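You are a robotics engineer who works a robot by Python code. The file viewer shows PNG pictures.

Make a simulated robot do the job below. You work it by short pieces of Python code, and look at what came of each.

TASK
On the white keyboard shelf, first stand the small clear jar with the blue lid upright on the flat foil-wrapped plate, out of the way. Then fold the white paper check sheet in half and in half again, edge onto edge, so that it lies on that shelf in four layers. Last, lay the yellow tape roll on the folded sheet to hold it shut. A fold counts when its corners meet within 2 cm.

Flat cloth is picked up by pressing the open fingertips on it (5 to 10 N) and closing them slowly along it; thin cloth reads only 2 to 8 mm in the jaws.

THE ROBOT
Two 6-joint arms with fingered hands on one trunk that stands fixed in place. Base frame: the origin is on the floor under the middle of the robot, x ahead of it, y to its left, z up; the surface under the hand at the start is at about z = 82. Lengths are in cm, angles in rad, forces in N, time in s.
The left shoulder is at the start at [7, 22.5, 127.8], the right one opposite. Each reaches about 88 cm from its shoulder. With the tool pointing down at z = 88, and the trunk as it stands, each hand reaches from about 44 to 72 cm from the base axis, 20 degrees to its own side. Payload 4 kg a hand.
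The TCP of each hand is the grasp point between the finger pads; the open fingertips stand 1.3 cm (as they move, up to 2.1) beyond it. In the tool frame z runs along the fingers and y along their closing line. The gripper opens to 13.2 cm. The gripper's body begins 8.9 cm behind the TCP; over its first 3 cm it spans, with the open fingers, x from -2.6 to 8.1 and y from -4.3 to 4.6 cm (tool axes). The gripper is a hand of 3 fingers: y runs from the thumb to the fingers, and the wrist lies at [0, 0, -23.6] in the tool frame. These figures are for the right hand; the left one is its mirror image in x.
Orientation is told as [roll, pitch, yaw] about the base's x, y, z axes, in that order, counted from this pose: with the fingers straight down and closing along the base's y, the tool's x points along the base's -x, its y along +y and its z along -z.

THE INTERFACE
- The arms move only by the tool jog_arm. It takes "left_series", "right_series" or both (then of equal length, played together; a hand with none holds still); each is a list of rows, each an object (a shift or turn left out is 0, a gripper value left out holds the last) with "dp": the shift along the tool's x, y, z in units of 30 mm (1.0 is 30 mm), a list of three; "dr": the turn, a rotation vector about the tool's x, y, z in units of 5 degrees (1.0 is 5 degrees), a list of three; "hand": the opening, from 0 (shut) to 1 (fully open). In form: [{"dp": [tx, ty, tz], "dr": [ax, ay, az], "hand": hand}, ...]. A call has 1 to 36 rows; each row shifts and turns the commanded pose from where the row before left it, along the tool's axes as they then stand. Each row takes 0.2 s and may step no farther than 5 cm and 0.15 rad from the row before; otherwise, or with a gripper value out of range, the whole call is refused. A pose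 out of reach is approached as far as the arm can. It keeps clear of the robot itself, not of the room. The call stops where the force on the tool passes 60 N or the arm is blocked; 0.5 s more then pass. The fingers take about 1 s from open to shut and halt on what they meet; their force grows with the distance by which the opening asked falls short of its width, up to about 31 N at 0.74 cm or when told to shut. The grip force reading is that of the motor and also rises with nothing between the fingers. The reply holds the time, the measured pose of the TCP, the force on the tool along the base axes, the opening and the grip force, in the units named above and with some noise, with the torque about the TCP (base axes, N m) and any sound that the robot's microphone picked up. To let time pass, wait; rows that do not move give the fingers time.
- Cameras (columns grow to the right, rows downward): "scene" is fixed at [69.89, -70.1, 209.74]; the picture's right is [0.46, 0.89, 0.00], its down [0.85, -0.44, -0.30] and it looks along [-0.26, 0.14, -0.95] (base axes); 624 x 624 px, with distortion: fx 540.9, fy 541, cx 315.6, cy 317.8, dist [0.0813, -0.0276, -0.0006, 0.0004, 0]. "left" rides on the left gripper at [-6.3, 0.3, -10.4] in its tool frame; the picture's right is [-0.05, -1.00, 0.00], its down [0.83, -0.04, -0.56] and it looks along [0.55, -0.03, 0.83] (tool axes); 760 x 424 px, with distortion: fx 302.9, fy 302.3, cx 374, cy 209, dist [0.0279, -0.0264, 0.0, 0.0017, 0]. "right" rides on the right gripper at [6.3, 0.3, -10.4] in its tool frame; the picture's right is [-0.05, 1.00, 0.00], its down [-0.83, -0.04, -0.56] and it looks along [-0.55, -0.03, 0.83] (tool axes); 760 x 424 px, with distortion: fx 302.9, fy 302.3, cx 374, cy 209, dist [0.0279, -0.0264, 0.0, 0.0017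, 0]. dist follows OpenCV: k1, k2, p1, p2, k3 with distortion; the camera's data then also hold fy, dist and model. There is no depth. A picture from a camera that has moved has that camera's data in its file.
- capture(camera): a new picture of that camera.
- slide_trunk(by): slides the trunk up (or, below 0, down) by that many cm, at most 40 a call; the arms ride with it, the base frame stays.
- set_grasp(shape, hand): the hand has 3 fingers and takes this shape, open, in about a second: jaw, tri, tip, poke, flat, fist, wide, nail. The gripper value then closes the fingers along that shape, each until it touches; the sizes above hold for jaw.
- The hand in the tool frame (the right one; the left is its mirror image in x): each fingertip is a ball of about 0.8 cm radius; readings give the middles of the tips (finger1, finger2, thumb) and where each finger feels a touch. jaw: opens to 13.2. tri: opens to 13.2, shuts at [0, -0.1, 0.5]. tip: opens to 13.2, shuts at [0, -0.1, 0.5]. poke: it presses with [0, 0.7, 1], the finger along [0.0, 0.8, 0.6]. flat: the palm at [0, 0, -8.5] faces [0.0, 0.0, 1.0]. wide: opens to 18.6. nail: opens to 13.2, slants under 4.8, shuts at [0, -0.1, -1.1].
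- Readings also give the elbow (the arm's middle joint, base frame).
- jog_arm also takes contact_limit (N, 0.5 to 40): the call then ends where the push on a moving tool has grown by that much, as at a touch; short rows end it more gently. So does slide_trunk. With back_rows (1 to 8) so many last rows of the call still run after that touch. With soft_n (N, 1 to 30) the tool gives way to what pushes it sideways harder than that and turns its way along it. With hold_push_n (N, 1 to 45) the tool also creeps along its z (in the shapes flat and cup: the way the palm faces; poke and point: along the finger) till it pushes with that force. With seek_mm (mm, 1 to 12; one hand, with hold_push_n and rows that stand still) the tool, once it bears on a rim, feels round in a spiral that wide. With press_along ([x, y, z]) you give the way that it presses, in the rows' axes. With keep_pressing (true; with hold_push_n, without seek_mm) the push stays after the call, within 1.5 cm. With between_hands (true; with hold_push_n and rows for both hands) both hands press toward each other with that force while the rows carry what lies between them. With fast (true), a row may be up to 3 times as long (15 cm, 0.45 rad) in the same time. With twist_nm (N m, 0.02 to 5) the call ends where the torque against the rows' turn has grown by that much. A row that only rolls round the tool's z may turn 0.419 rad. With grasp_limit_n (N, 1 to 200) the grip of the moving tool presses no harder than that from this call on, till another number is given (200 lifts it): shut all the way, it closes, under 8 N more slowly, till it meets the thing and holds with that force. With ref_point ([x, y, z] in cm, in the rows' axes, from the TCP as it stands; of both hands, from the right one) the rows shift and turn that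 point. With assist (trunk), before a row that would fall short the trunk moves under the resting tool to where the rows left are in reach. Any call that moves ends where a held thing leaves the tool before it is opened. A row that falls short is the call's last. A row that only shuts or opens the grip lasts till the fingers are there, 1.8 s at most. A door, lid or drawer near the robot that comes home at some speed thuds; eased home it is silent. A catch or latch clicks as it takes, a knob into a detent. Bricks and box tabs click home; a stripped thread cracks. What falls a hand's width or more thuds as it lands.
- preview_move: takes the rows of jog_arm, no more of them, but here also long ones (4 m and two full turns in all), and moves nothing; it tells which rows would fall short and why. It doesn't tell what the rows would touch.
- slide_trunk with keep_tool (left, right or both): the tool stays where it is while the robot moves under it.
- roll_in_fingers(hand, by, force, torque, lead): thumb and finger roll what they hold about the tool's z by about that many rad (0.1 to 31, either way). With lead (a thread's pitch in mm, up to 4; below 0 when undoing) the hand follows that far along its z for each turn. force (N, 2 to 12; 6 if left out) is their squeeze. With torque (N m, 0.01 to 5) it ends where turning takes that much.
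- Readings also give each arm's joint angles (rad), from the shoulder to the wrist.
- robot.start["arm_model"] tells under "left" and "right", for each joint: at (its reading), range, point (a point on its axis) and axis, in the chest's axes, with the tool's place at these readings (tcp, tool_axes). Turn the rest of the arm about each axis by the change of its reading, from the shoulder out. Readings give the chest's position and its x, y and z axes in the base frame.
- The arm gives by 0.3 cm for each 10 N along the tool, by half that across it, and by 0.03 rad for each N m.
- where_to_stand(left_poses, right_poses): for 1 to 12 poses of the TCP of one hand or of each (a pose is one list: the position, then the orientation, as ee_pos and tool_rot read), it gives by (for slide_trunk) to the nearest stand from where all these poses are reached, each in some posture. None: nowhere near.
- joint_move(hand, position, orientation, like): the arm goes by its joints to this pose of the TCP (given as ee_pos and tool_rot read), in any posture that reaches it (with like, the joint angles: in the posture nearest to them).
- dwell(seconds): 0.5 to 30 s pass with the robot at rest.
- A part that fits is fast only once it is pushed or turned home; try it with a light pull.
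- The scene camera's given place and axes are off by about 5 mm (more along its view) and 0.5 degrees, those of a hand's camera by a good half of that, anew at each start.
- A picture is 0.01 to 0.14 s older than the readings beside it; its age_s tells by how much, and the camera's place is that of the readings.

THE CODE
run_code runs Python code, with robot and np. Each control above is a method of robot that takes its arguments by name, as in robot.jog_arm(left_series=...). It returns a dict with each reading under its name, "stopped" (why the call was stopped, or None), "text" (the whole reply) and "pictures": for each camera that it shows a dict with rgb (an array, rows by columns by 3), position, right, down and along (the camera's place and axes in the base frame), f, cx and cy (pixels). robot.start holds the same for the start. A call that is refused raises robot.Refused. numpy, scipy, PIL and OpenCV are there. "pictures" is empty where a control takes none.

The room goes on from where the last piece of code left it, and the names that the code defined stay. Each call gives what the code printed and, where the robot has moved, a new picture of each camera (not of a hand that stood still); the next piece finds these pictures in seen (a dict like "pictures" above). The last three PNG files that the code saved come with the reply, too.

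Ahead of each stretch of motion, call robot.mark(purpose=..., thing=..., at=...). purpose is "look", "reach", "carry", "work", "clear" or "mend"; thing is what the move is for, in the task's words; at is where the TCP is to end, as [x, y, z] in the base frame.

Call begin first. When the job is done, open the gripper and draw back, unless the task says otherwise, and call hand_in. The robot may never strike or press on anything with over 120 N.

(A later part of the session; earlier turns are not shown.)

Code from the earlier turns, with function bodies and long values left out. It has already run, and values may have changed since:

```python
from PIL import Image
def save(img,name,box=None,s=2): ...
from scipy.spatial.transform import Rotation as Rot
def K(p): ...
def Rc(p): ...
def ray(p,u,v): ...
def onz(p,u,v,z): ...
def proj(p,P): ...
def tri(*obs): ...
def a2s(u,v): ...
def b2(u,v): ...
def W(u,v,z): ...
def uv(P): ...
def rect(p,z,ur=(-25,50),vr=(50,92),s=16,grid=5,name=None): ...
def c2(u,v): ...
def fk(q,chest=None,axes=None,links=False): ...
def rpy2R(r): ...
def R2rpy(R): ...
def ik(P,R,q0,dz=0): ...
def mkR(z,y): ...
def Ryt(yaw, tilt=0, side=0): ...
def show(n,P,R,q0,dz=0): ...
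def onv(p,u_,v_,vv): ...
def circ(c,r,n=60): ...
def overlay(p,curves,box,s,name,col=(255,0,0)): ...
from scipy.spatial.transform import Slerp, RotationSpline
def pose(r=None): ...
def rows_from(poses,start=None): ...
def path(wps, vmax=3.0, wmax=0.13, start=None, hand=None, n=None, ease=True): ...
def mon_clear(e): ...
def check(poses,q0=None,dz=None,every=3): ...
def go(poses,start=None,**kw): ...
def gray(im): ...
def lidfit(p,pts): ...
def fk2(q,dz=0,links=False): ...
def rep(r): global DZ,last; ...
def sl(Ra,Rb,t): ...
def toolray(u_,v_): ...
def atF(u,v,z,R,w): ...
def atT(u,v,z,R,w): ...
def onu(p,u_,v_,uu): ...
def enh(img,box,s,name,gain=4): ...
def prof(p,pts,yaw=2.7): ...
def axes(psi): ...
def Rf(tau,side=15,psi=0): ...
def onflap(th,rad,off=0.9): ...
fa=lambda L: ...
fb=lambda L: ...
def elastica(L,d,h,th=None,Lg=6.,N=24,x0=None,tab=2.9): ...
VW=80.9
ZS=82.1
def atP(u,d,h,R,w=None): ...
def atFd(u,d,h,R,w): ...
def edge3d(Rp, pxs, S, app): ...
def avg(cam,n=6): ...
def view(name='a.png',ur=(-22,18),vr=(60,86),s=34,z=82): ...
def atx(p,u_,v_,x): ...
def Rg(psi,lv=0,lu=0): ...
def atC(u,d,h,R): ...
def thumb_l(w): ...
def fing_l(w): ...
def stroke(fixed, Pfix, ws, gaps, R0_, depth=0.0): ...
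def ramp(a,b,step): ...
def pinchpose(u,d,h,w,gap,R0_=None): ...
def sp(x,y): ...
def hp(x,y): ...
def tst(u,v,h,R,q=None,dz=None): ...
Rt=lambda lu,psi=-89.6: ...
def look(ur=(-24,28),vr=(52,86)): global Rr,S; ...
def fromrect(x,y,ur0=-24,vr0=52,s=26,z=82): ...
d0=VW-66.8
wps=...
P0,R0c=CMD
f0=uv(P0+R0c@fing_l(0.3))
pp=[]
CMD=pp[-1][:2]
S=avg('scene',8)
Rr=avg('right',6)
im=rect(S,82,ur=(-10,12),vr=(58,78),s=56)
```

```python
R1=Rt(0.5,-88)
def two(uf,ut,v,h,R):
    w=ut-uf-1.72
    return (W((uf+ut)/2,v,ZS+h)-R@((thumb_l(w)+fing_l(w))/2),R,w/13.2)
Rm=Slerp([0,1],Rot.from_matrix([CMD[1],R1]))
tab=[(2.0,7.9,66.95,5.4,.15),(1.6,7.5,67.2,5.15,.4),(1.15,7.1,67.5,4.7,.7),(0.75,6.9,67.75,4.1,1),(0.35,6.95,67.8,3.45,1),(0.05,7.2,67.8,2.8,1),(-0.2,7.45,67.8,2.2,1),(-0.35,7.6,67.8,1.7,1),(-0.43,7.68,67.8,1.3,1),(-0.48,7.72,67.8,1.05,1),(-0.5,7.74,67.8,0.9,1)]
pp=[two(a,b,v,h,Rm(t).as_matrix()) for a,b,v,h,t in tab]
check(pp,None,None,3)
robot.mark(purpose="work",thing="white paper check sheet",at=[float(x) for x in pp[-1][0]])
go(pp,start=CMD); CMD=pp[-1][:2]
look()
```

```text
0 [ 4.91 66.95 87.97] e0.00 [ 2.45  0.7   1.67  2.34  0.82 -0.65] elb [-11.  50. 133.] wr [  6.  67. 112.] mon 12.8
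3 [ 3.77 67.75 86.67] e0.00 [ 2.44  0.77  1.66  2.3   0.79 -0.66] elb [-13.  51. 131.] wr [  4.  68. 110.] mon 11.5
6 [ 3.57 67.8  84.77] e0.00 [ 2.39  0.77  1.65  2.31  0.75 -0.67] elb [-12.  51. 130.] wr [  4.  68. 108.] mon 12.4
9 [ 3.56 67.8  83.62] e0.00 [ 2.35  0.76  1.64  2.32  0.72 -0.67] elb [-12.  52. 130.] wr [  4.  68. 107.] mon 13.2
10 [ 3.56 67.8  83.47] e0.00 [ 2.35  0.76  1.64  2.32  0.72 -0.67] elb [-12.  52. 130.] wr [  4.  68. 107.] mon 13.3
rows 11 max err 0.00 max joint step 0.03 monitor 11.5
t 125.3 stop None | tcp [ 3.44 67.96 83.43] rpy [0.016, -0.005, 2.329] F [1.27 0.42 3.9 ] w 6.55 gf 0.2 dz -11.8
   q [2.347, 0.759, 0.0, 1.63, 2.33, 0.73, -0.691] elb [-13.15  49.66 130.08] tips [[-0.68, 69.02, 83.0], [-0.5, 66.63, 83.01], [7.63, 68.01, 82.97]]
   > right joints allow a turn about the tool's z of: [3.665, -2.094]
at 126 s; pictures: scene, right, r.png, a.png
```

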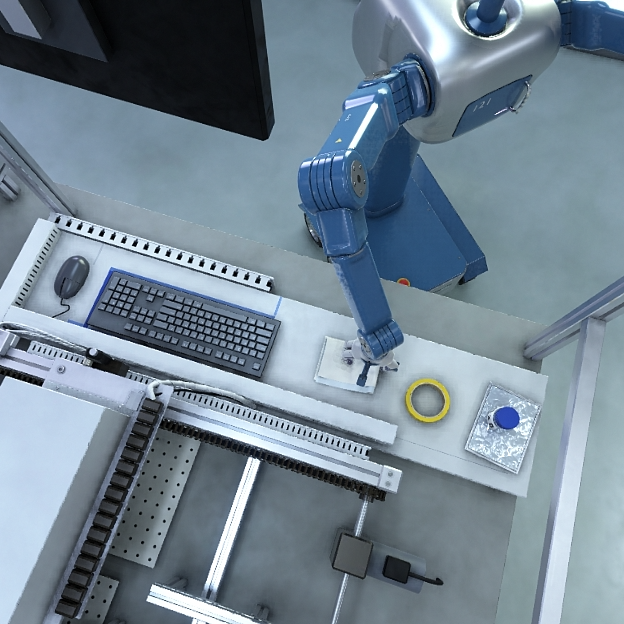

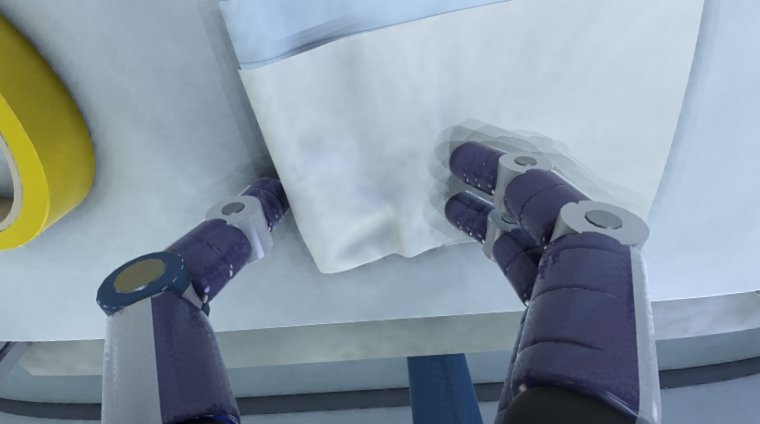

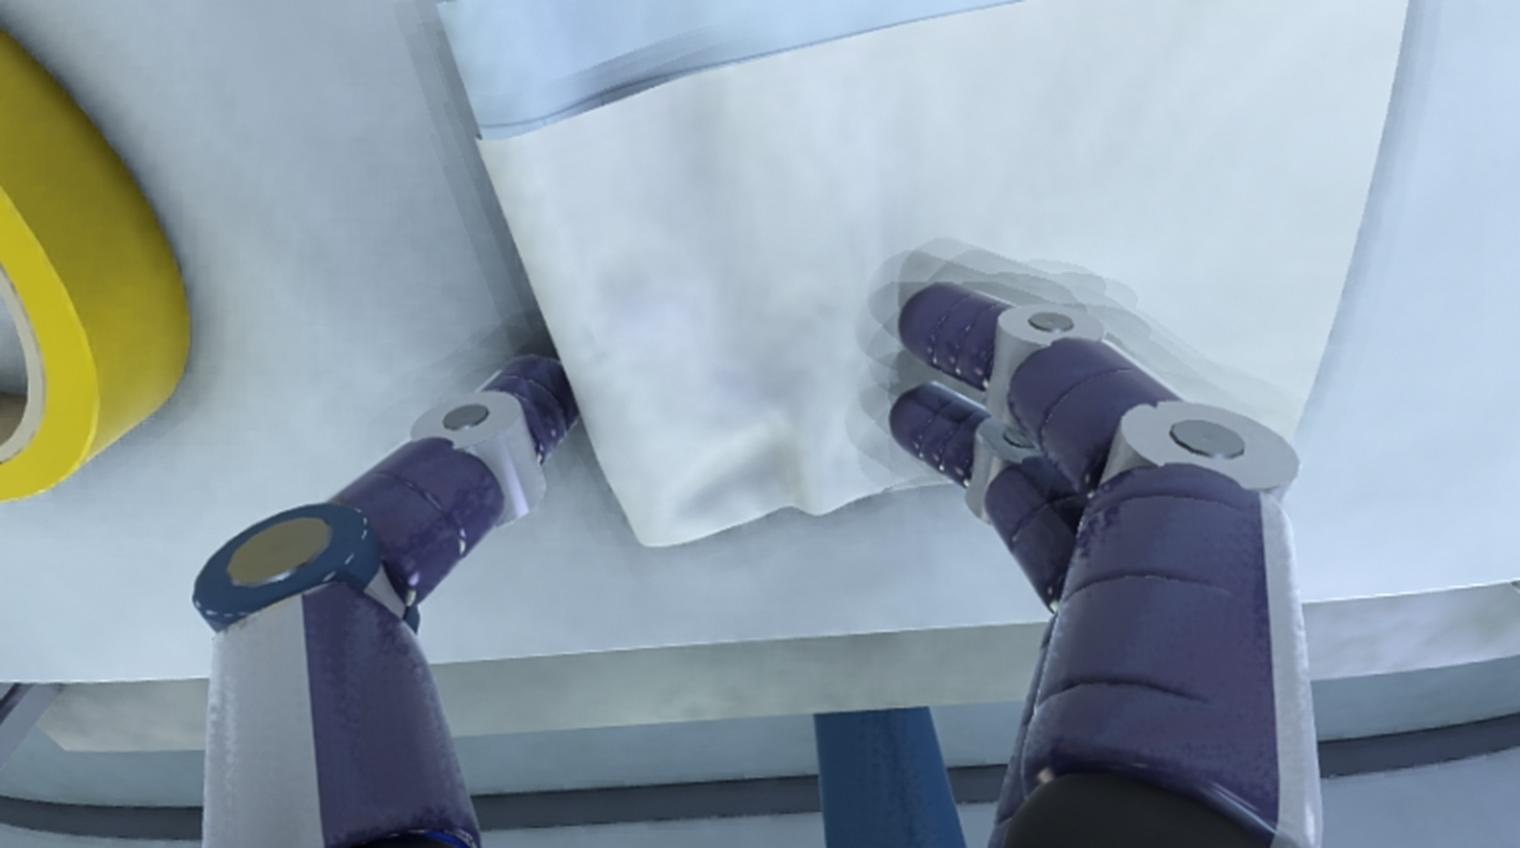

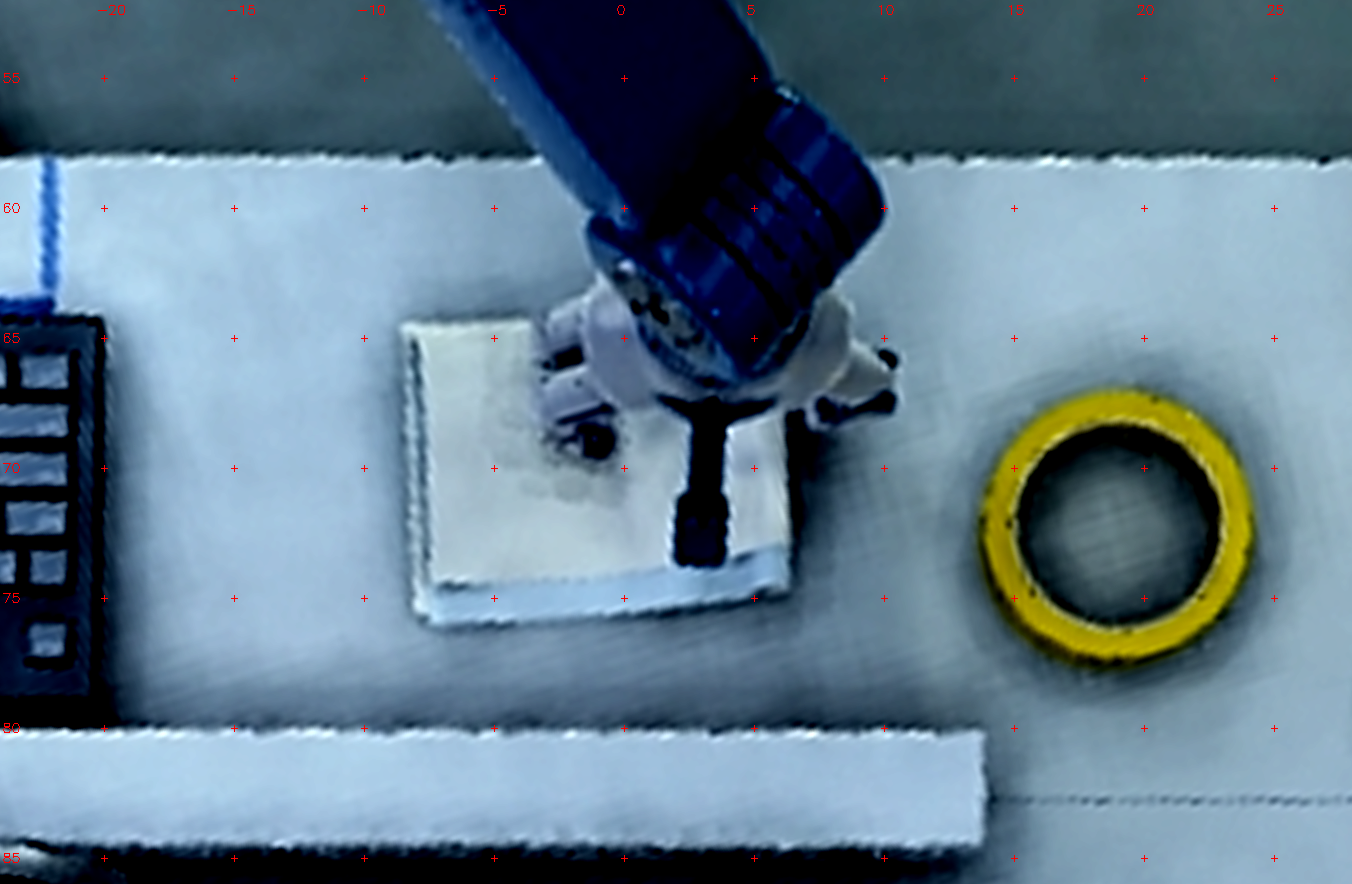

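```python
for b in [(478,140),(560,352),(645,545),(790,507)]:
    print(b,[uv(onz(Rr,*hp(*b),z)).round(1).tolist() for z in (83,84,84.5,85)])
f0=uv(CMD[0]+CMD[1]@fing_l(6.52));print(f0)
def rock(lu,w,dz=0,psi=-88):
    return atF(f0[0]+0.8*np.radians(lu-0.5),f0[1],f0[2]+dz,Rt(lu,psi),w)
tab=[(-1.5,6.8),(-5.5,7.2),(-10.5,7.5),(-15.5,7.6),(-20,7.4),(-23,6.9),(-24.5,6.3),(-25,5.8),(-25,5.6)]
pp=[rock(a,w,-0.03) for a,w in tab]
for p in pp: print(uv(p[0]+p[1]@thumb_l(p[2]*13.2)))
check(pp,None,None,2)
im=rect(S,82,ur=(-11,11),vr=(60,78),s=56);Image.fromarray(np.clip((im.astype(float)-100)*1.7,0,255).astype(np.uint8)).save('a.png')
```

```text
(478, 140) [[7.5, 72.9, 83.0], [7.1, 73.0, 84.0], [6.8, 73.1, 84.5], [6.6, 73.1, 85.0]]
(560, 352) [[7.1, 68.9, 83.0], [6.7, 69.4, 84.0], [6.5, 69.7, 84.5], [6.4, 69.9, 85.0]]
(645, 545) [[6.4, 63.4, 83.0], [6.1, 64.4, 84.0], [5.9, 64.9, 84.5], [5.8, 65.4, 85.0]]
(790, 507) [[2.7, 64.4, 83.0], [2.7, 65.3, 84.0], [2.7, 65.7, 84.5], [2.8, 66.2, 85.0]]
[-0.5  67.66 83.01]
[ 7.98 67.95 83.26]
[ 8.29 67.97 83.89]
[ 8.4  67.98 84.71]
[ 8.24 67.98 85.52]
[ 7.76 67.97 86.15]
[ 7.08 67.96 86.4 ]
[ 6.42 67.94 86.35]
[ 5.93 67.92 86.21]
[ 5.75 67.91 86.12]
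0 [ 3.66 67.8  83.59] e0.00 [ 2.36  0.79  1.65  2.32  0.7  -0.69] elb [-13.  52. 130.] wr [  3.  68. 107.] mon 12.4
2 [ 3.73 67.82 84.3 ] e0.00 [ 2.47  0.96  1.69  2.27  0.68 -0.75] elb [-18.  51. 128.] wr [ -1.  68. 108.] mon 9.2
4 [ 3.27 67.81 84.98] e0.00 [ 2.62  1.21  1.71  2.15  0.72 -0.79] elb [-25.  50. 124.] wr [ -5.  68. 107.] mon 11.7
6 [ 2.54 67.79 85.07] e0.00 [ 2.82  1.49  1.72  1.91  0.9  -0.75] elb [-30.  48. 117.] wr [ -7.  68. 107.] mon 18.5
8 [ 2.2  67.78 84.95] e0.17 [ 2.88  1.57  1.71  1.85  0.97 -0.75] elb [-30.  47. 115.] wr [ -8.  68. 106.] mon 20.7
rows 9 max err 0.17 max joint step 0.14 monitor 9.2
at 126 s; pictures: a.png
```

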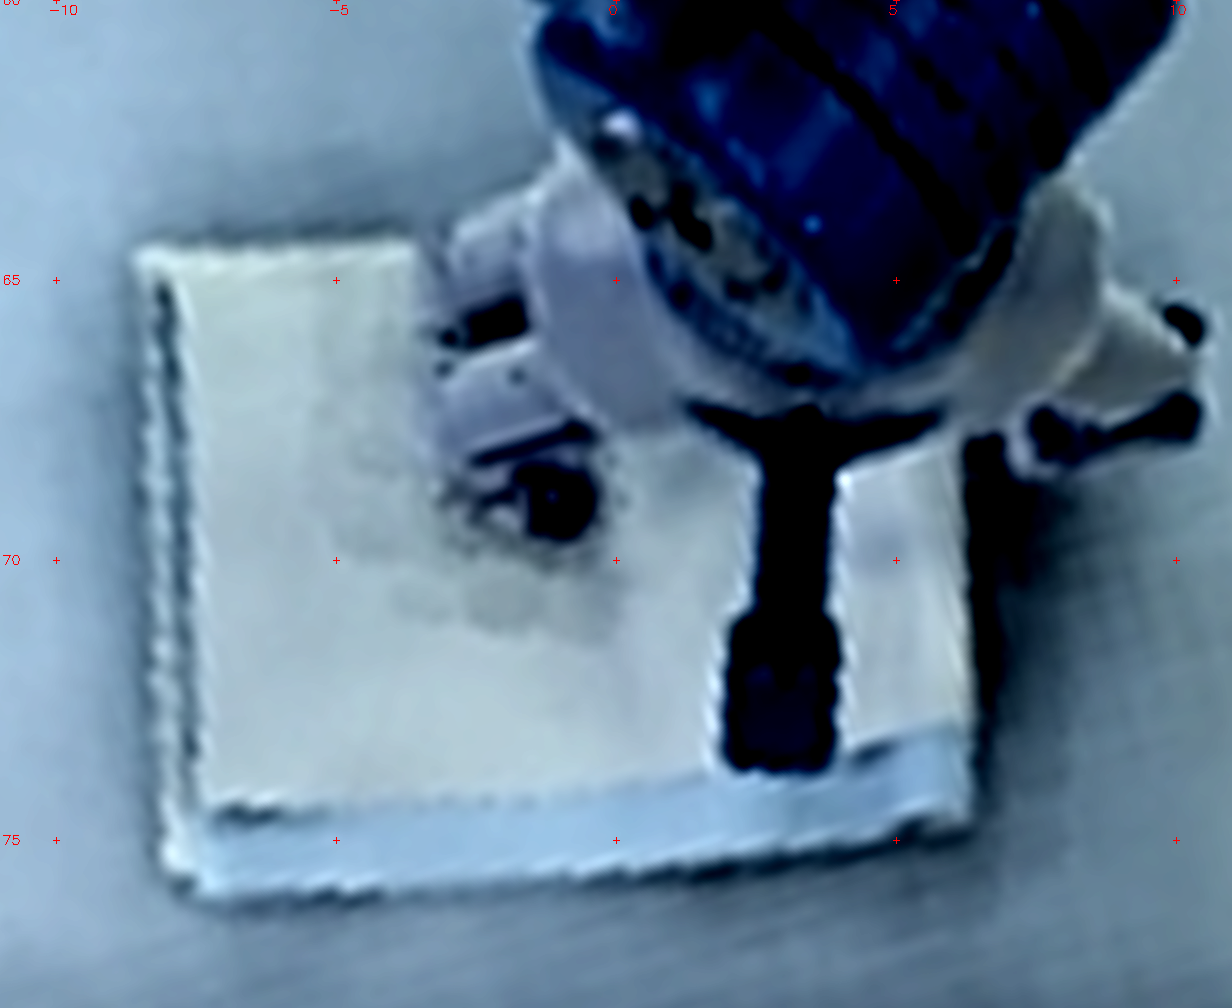

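```python
def ft(uf,hf,ut,ht,v,psi=-88):
    D=np.hypot(ut-uf,ht-hf);w=D-1.72
    R=Rt(0.4-np.degrees(np.arctan2(ht-hf,ut-uf)),psi)
    return (W((uf+ut)/2,v,ZS+(hf+ht)/2)-R@((thumb_l(w)+fing_l(w))/2),R,w/13.2)
tab=[(-0.5,1.05,7.95,1.35),(-0.45,1.5,8.1,2.2),(-0.4,2.1,7.95,3.2),(-0.3,2.65,7.45,3.9),(-0.25,2.95,6.65,4.15),(-0.2,3.05,5.95,4.1),(-0.2,3.05,5.65,4.0)]
pp=[ft(*t,67.8) for t in tab]
check(pp,None,None,2)
robot.mark(purpose="work",thing="white paper check sheet",at=[float(x) for x in pp[-1][0]])
go(pp,start=CMD); CMD=pp[-1][:2]
look()
P,R=pose()
for b in []: pass
```

```text
0 [ 3.65 67.8  83.77] e0.00 [ 2.37  0.79  1.65  2.32  0.71 -0.69] elb [-13.  51. 130.] wr [  3.  68. 107.] mon 12.2
2 [ 3.66 67.8  85.21] e0.00 [ 2.47  0.91  1.68  2.27  0.72 -0.71] elb [-17.  51. 129.] wr [  1.  68. 109.] mon 9.3
4 [ 3.06 67.8  86.1 ] e0.00 [ 2.54  0.99  1.7   2.2   0.76 -0.7 ] elb [-20.  50. 128.] wr [ -1.  68. 109.] mon 8.2
6 [ 2.59 67.8  86.08] e0.00 [ 2.55  1.    1.71  2.18  0.77 -0.69] elb [-20.  50. 128.] wr [ -1.  68. 109.] mon 8.2
rows 7 max err 0.00 max joint step 0.06 monitor 8.2
t 127.4 stop None | tcp [ 2.59 67.84 85.99] rpy [-0.158, -0.012, 2.331] F [-0.71 -0.42 -0.8 ] w 4.16 gf 0.0 dz -11.8
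   q [2.55, 1.014, 0.0, 1.7, 2.187, 0.78, -0.716] elb [-21.76  48.56 128.59] tips [[-0.2, 68.95, 85.09], [-0.17, 66.59, 85.08], [5.49, 67.89, 86.04]]
   > right joints allow a turn about the tool's z of: [3.665, -2.094]
at 127 s; pictures: scene, right, r.png, a.png
```

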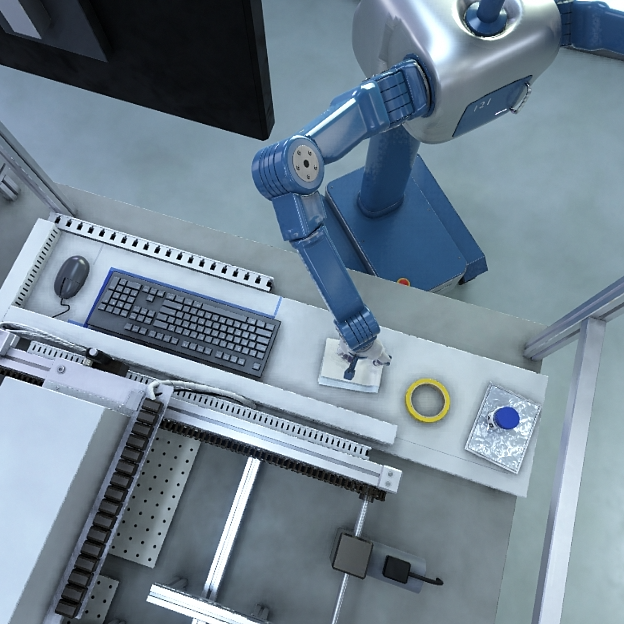

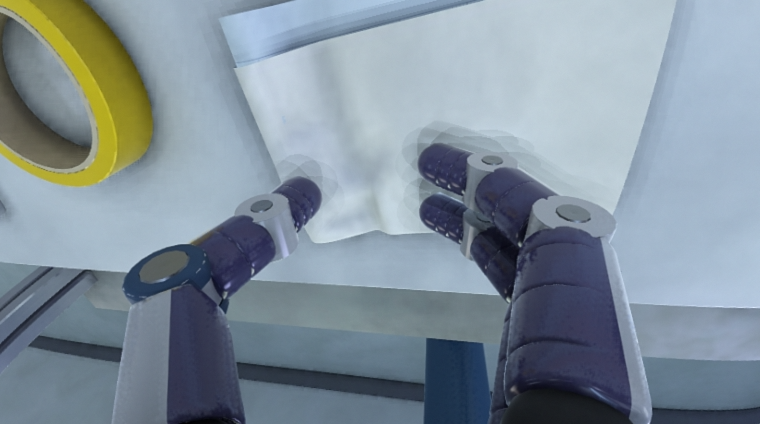

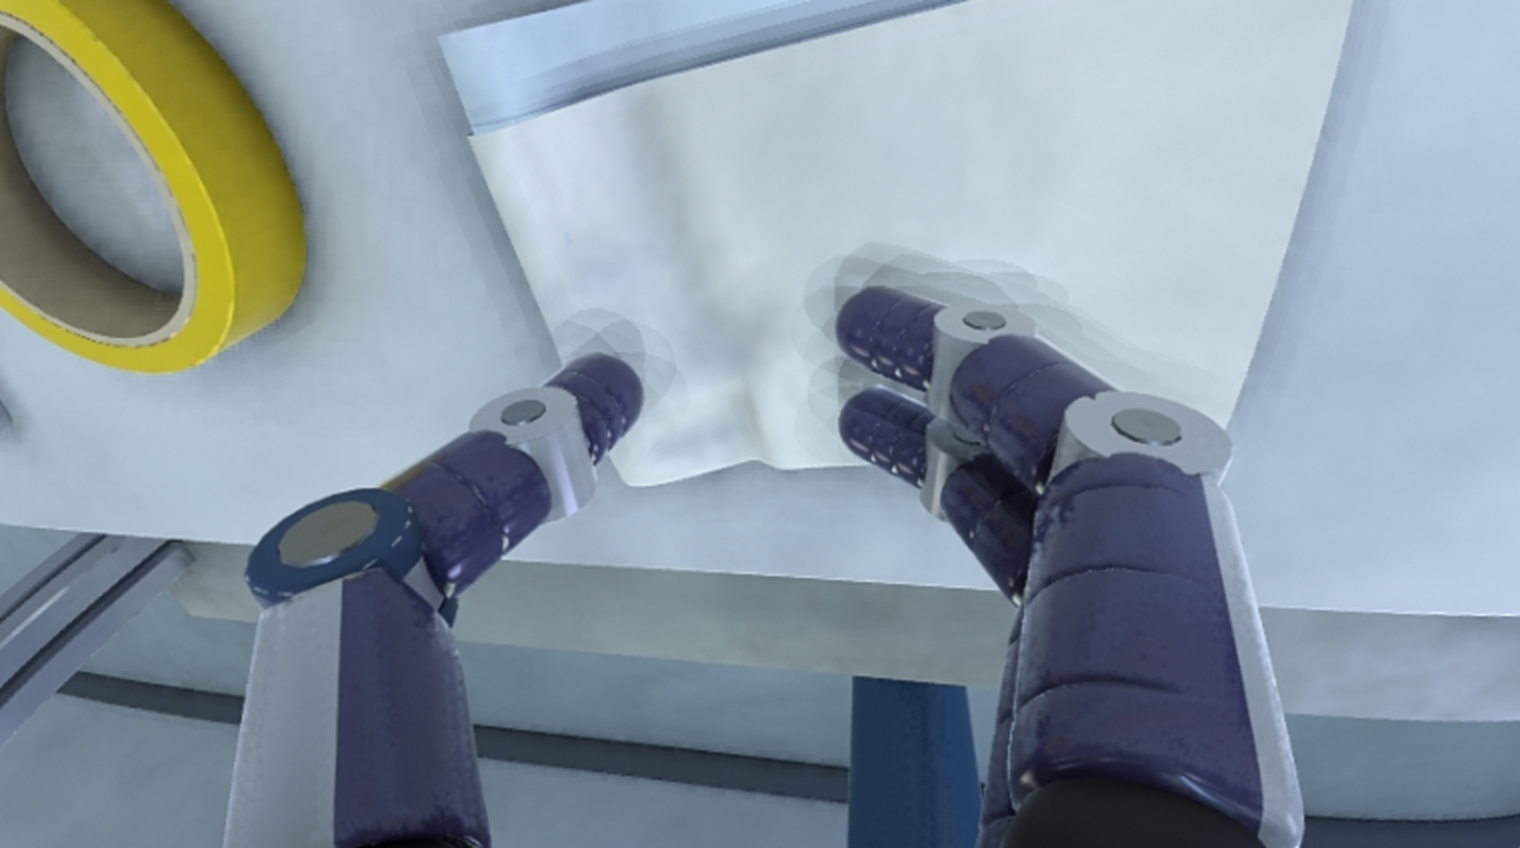

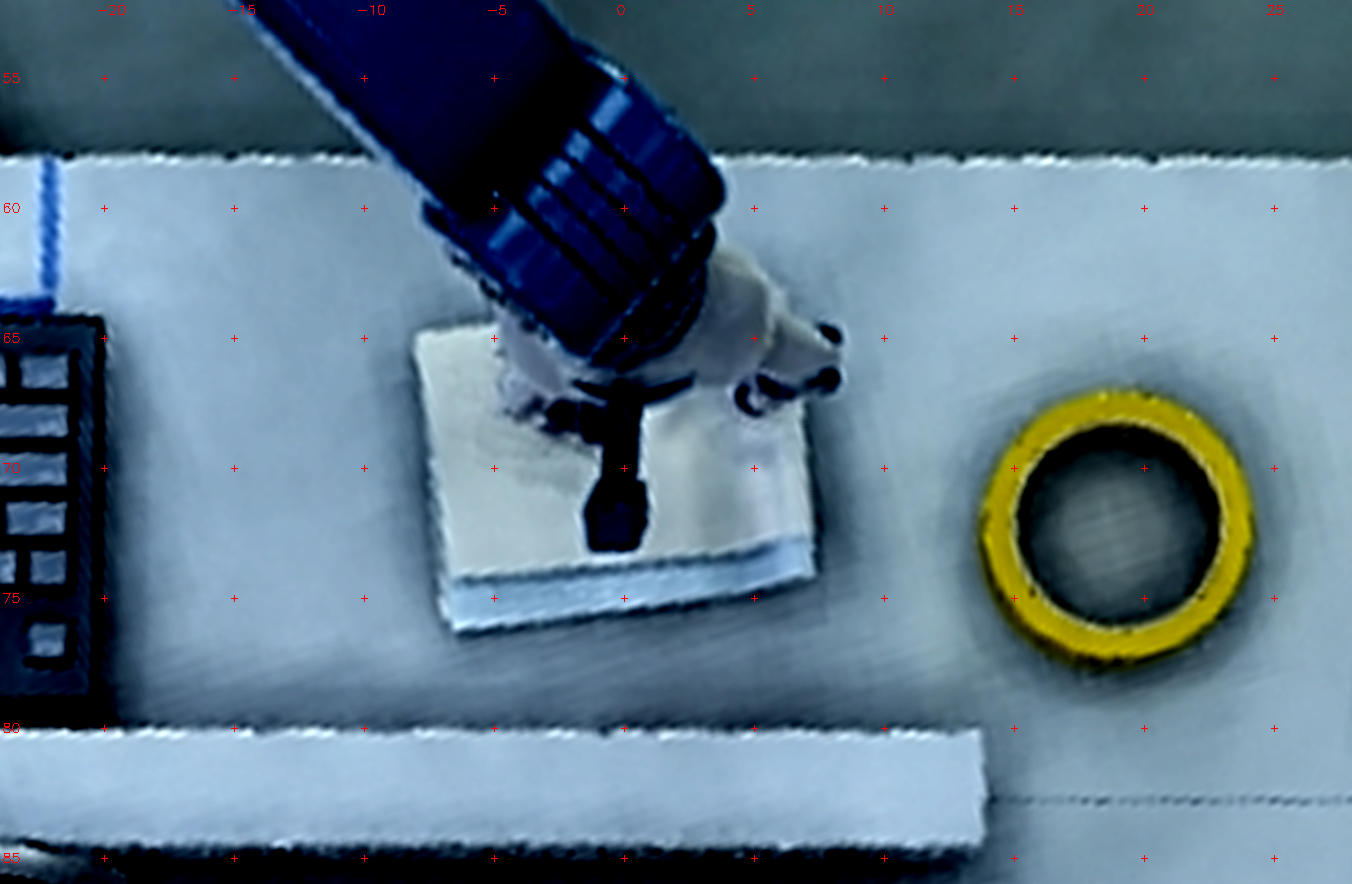

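```python
for b in [(470,137),(560,360),(625,484)]:
    print(b,[uv(onz(Rr,*hp(*b),z)).round(1).tolist() for z in (83.5,84,84.5)])
tab=[(-0.2,3.0,5.8,3.75),(-0.22,2.7,6.0,3.2),(-0.26,2.25,6.2,2.55),(-0.3,1.8,6.42,1.95),(-0.33,1.4,6.57,1.45),(-0.35,1.1,6.66,1.1),(-0.37,0.9,6.7,0.88),(-0.38,0.78,6.72,0.74),(-0.38,0.72,6.72,0.66)]
pp=[ft(*t,67.8) for t in tab]
check(pp,None,None,4)
robot.mark(purpose="work",thing="white paper check sheet",at=[float(x) for x in pp[-1][0]])
go(pp,start=CMD); CMD=pp[-1][:2]
look()
```

```text
(470, 137) [[8.2, 72.4, 83.5], [7.9, 72.5, 84.0], [7.6, 72.5, 84.5]]
(560, 360) [[7.7, 67.2, 83.5], [7.4, 67.5, 84.0], [7.1, 67.7, 84.5]]
(625, 484) [[6.8, 63.1, 83.5], [6.5, 63.6, 84.0], [6.3, 64.0, 84.5]]
0 [ 2.69 67.8  85.93] e0.00 [ 2.52  0.95  1.7   2.2   0.77 -0.68] elb [-18.  51. 129.] wr [ -0.  68. 109.] mon 8.4
4 [ 3.06 67.8  83.99] e0.00 [ 2.38  0.79  1.65  2.29  0.73 -0.67] elb [-13.  51. 130.] wr [  3.  68. 108.] mon 12.1
8 [ 3.12 67.8  83.26] e0.00 [ 2.35  0.77  1.64  2.31  0.72 -0.67] elb [-12.  52. 130.] wr [  3.  68. 107.] mon 13.1
rows 9 max err 0.00 max joint step 0.06 monitor 8.4
t 129.7 stop None | tcp [ 3.08 67.82 83.45] rpy [0.007, 0.001, 2.327] F [-0.49 -0.64  9.3 ] w 5.23 gf 0.0 dz -11.8
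   q [2.36, 0.78, 0.0, 1.641, 2.3, 0.728, -0.677] elb [-13.98  50.04 130.14] tips [[-0.37, 68.92, 82.96], [-0.4, 66.48, 82.96], [6.58, 67.93, 83.02]]
   > right joints allow a turn about the tool's z of: [3.665, -2.269]
at 130 s; pictures: scene, right, r.png, a.png
```

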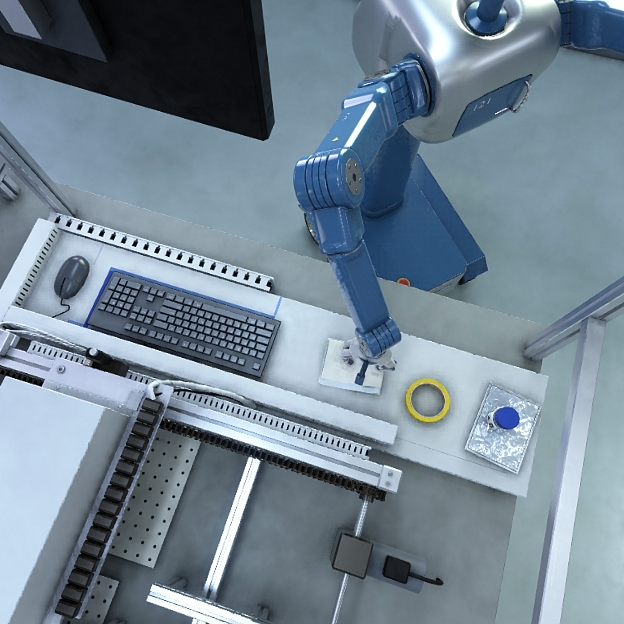

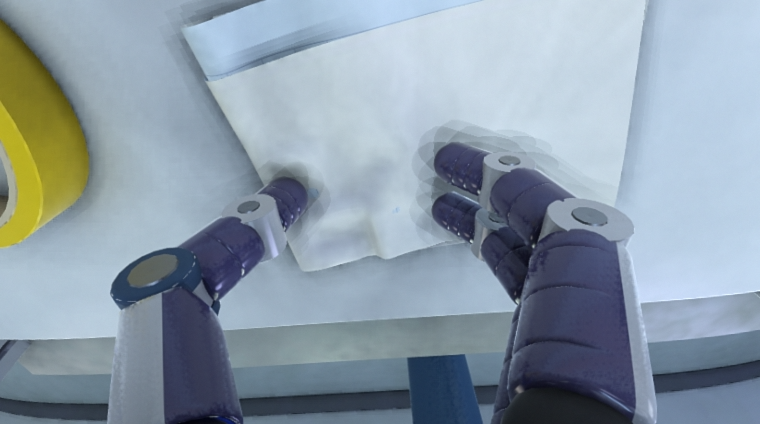

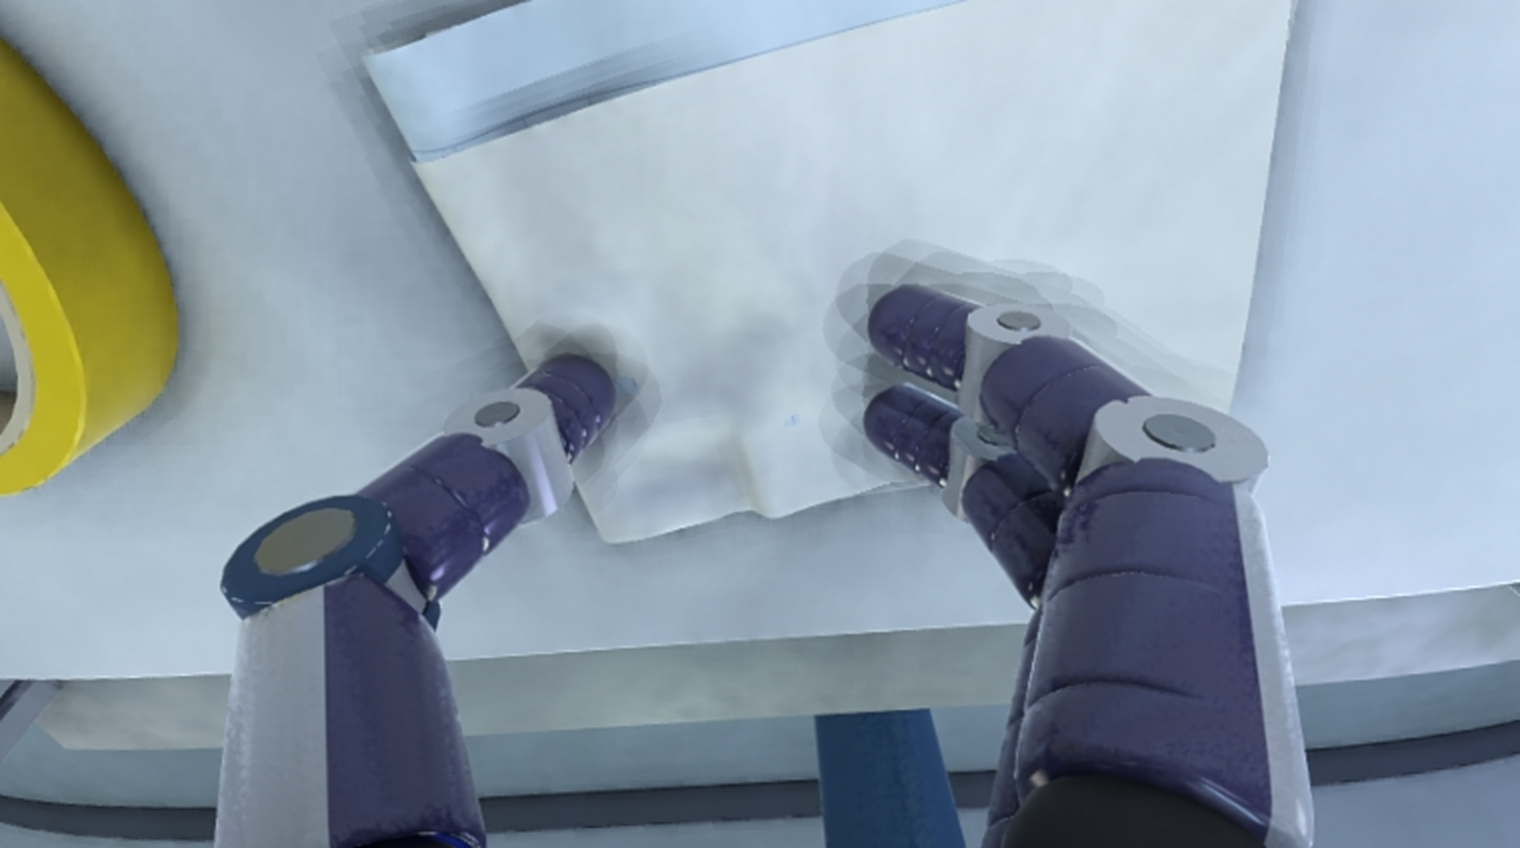

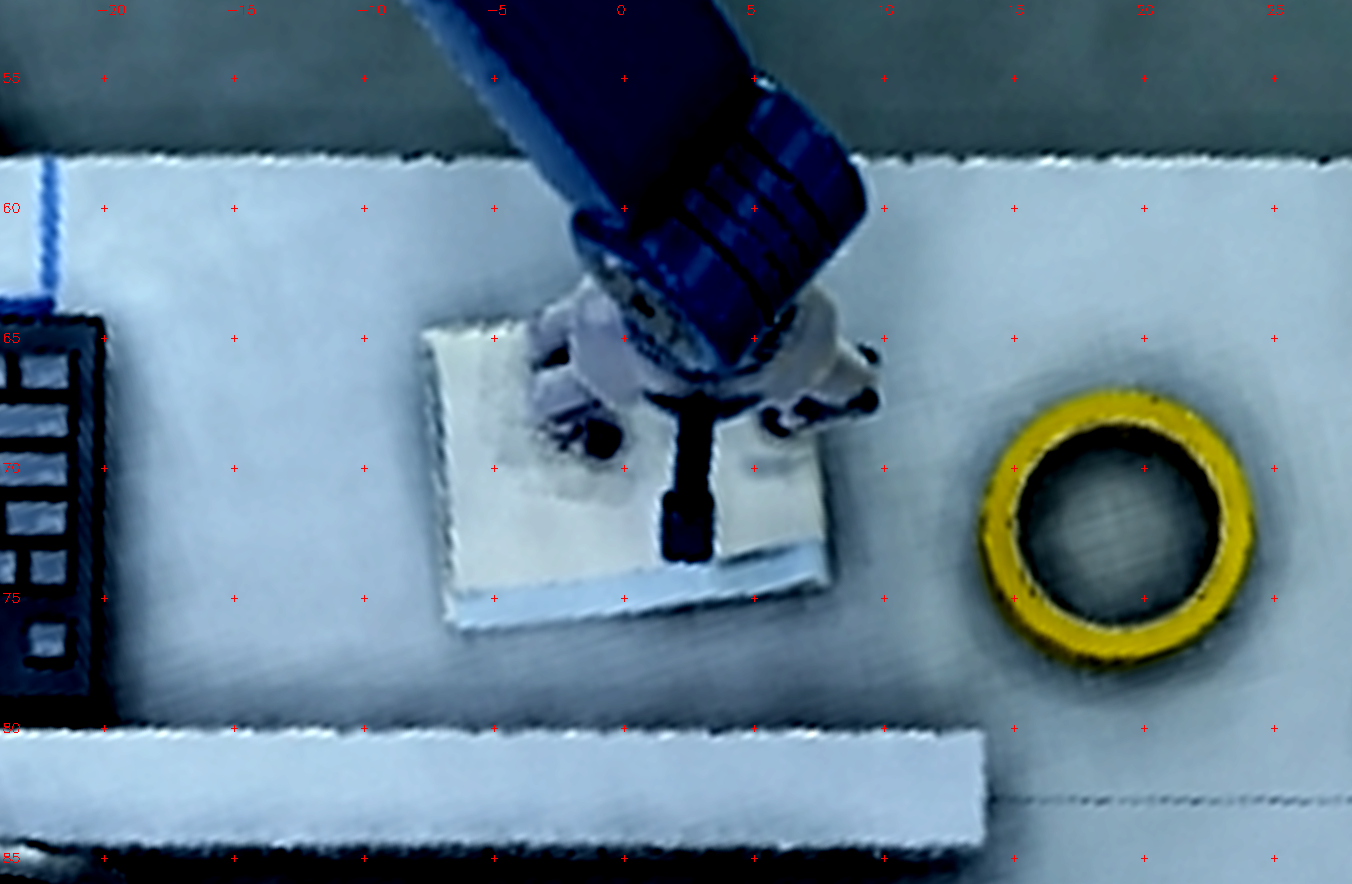

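```python
S=avg('scene',12);Rr=avg('right',6)
im=rect(S,82,ur=(-11,11),vr=(60,79),s=56);Image.fromarray(np.clip((im.astype(float)-120)*2.2,0,255).astype(np.uint8)).save('a.png')
im=rect(Rr,82.3,ur=(-11,11),vr=(60,79),s=56);Image.fromarray(np.clip((im.astype(float)-150)*3,0,255).astype(np.uint8)).save('r.png')
```

```text
at 130 s; pictures: a.png, r.png
```

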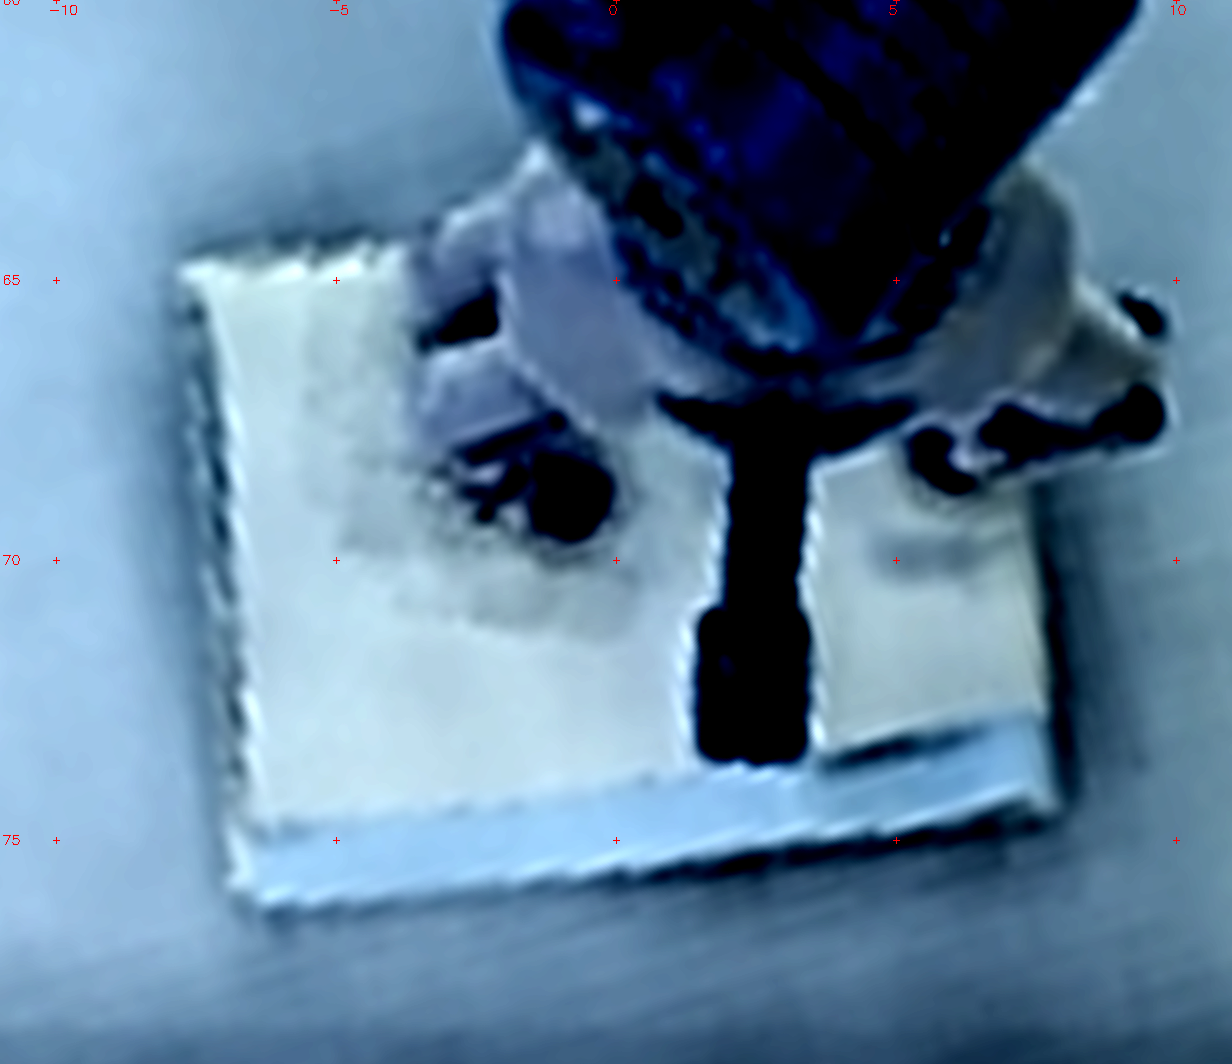

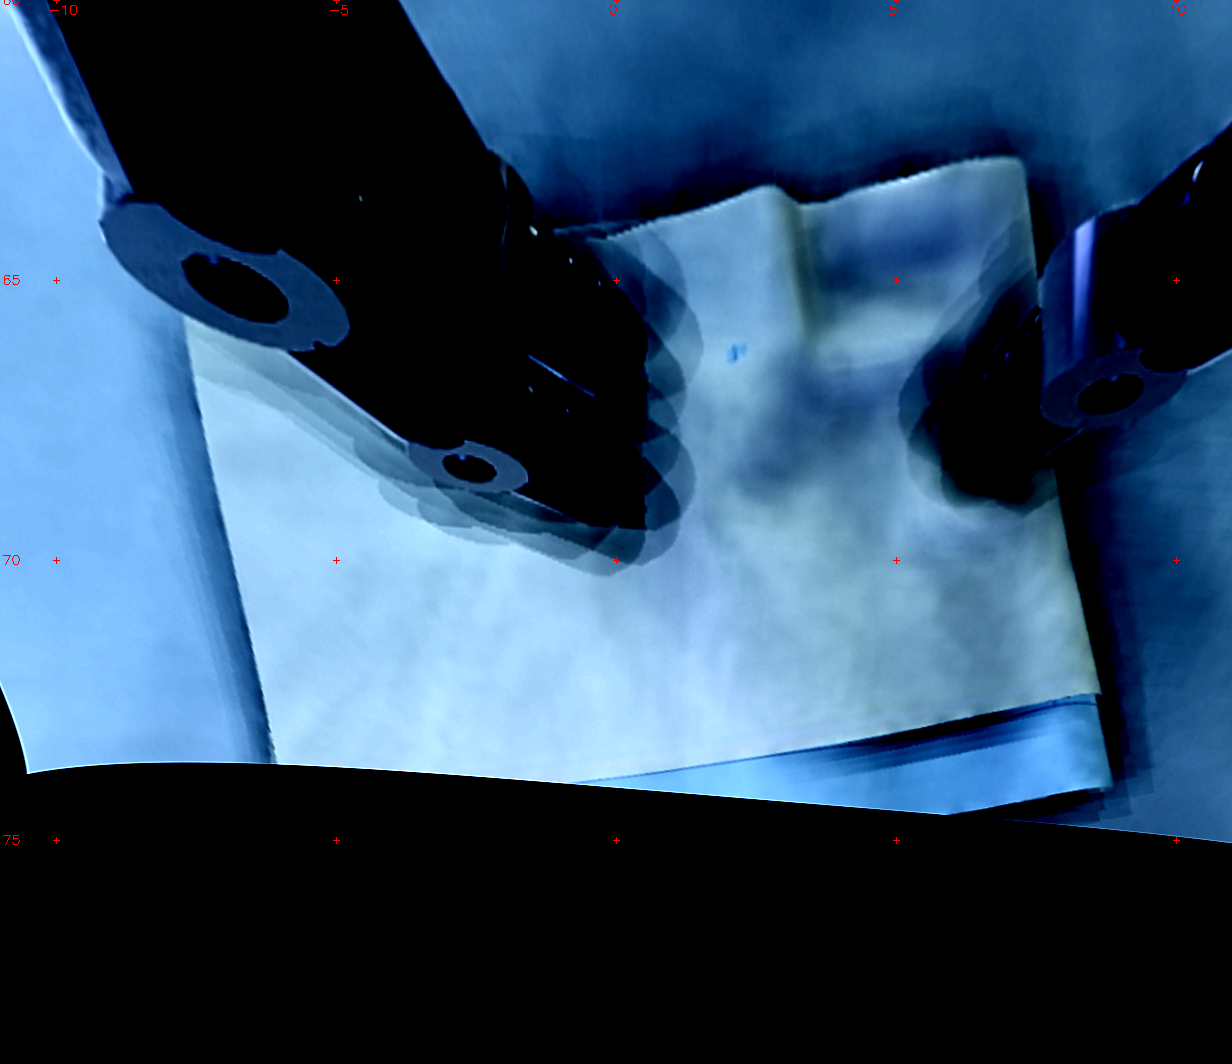

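```python
tab=[(-0.38,0.95,6.72,0.95),(-0.36,1.4,6.7,1.45),(-0.3,2.1,6.68,2.2),(-0.15,3.0,6.75,3.05),(0.1,4.0,7.0,4.0),(0.4,4.9,7.3,4.8),(0.6,5.5,7.5,5.35),(0.7,5.7,7.6,5.55)]
pp=[ft(*t,67.8) for t in tab]
check(pp,None,None,4)
robot.mark(purpose="work",thing="white paper check sheet",at=[float(x) for x in pp[-1][0]])
go(pp,start=CMD); CMD=pp[-1][:2]
look()
```

```text
0 [ 3.11 67.8  83.52] e0.00 [ 2.36  0.78  1.64  2.3   0.72 -0.67] elb [-12.  52. 130.] wr [  3.  68. 107.] mon 12.7
4 [ 3.49 67.8  86.57] e0.00 [ 2.44  0.78  1.66  2.29  0.8  -0.66] elb [-13.  51. 131.] wr [  4.  68. 110.] mon 11.2
7 [ 4.1 67.8 88.2] e0.00 [ 2.46  0.74  1.65  2.32  0.83 -0.66] elb [-12.  50. 132.] wr [  5.  68. 112.] mon 11.7
rows 8 max err 0.00 max joint step 0.03 monitor 11.2
t 131.3 stop stopped in row 6 (right hand): the held thing left the tool; the commanded pose is now the measured one | tcp [ 3.15 67.88 85.71] rpy [-0.003, 0.002, 2.33] F [-0.21 -0.92  0.3 ] w 5.12 gf 0.0 dz -11.9
   q [2.44, 0.806, 0.0, 1.667, 2.269, 0.78, -0.66] elb [-15.62  49.49 131.03] tips [[-0.26, 68.98, 85.09], [-0.2, 66.58, 85.22], [6.66, 67.98, 85.31]]
   > right joints allow a turn about the tool's z of: [3.665, -2.269]
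   > stopped in row 6 (right hand): the held thing left the tool; the commanded pose is now the measured one
at 132 s; pictures: scene, right, r.png, a.png
```

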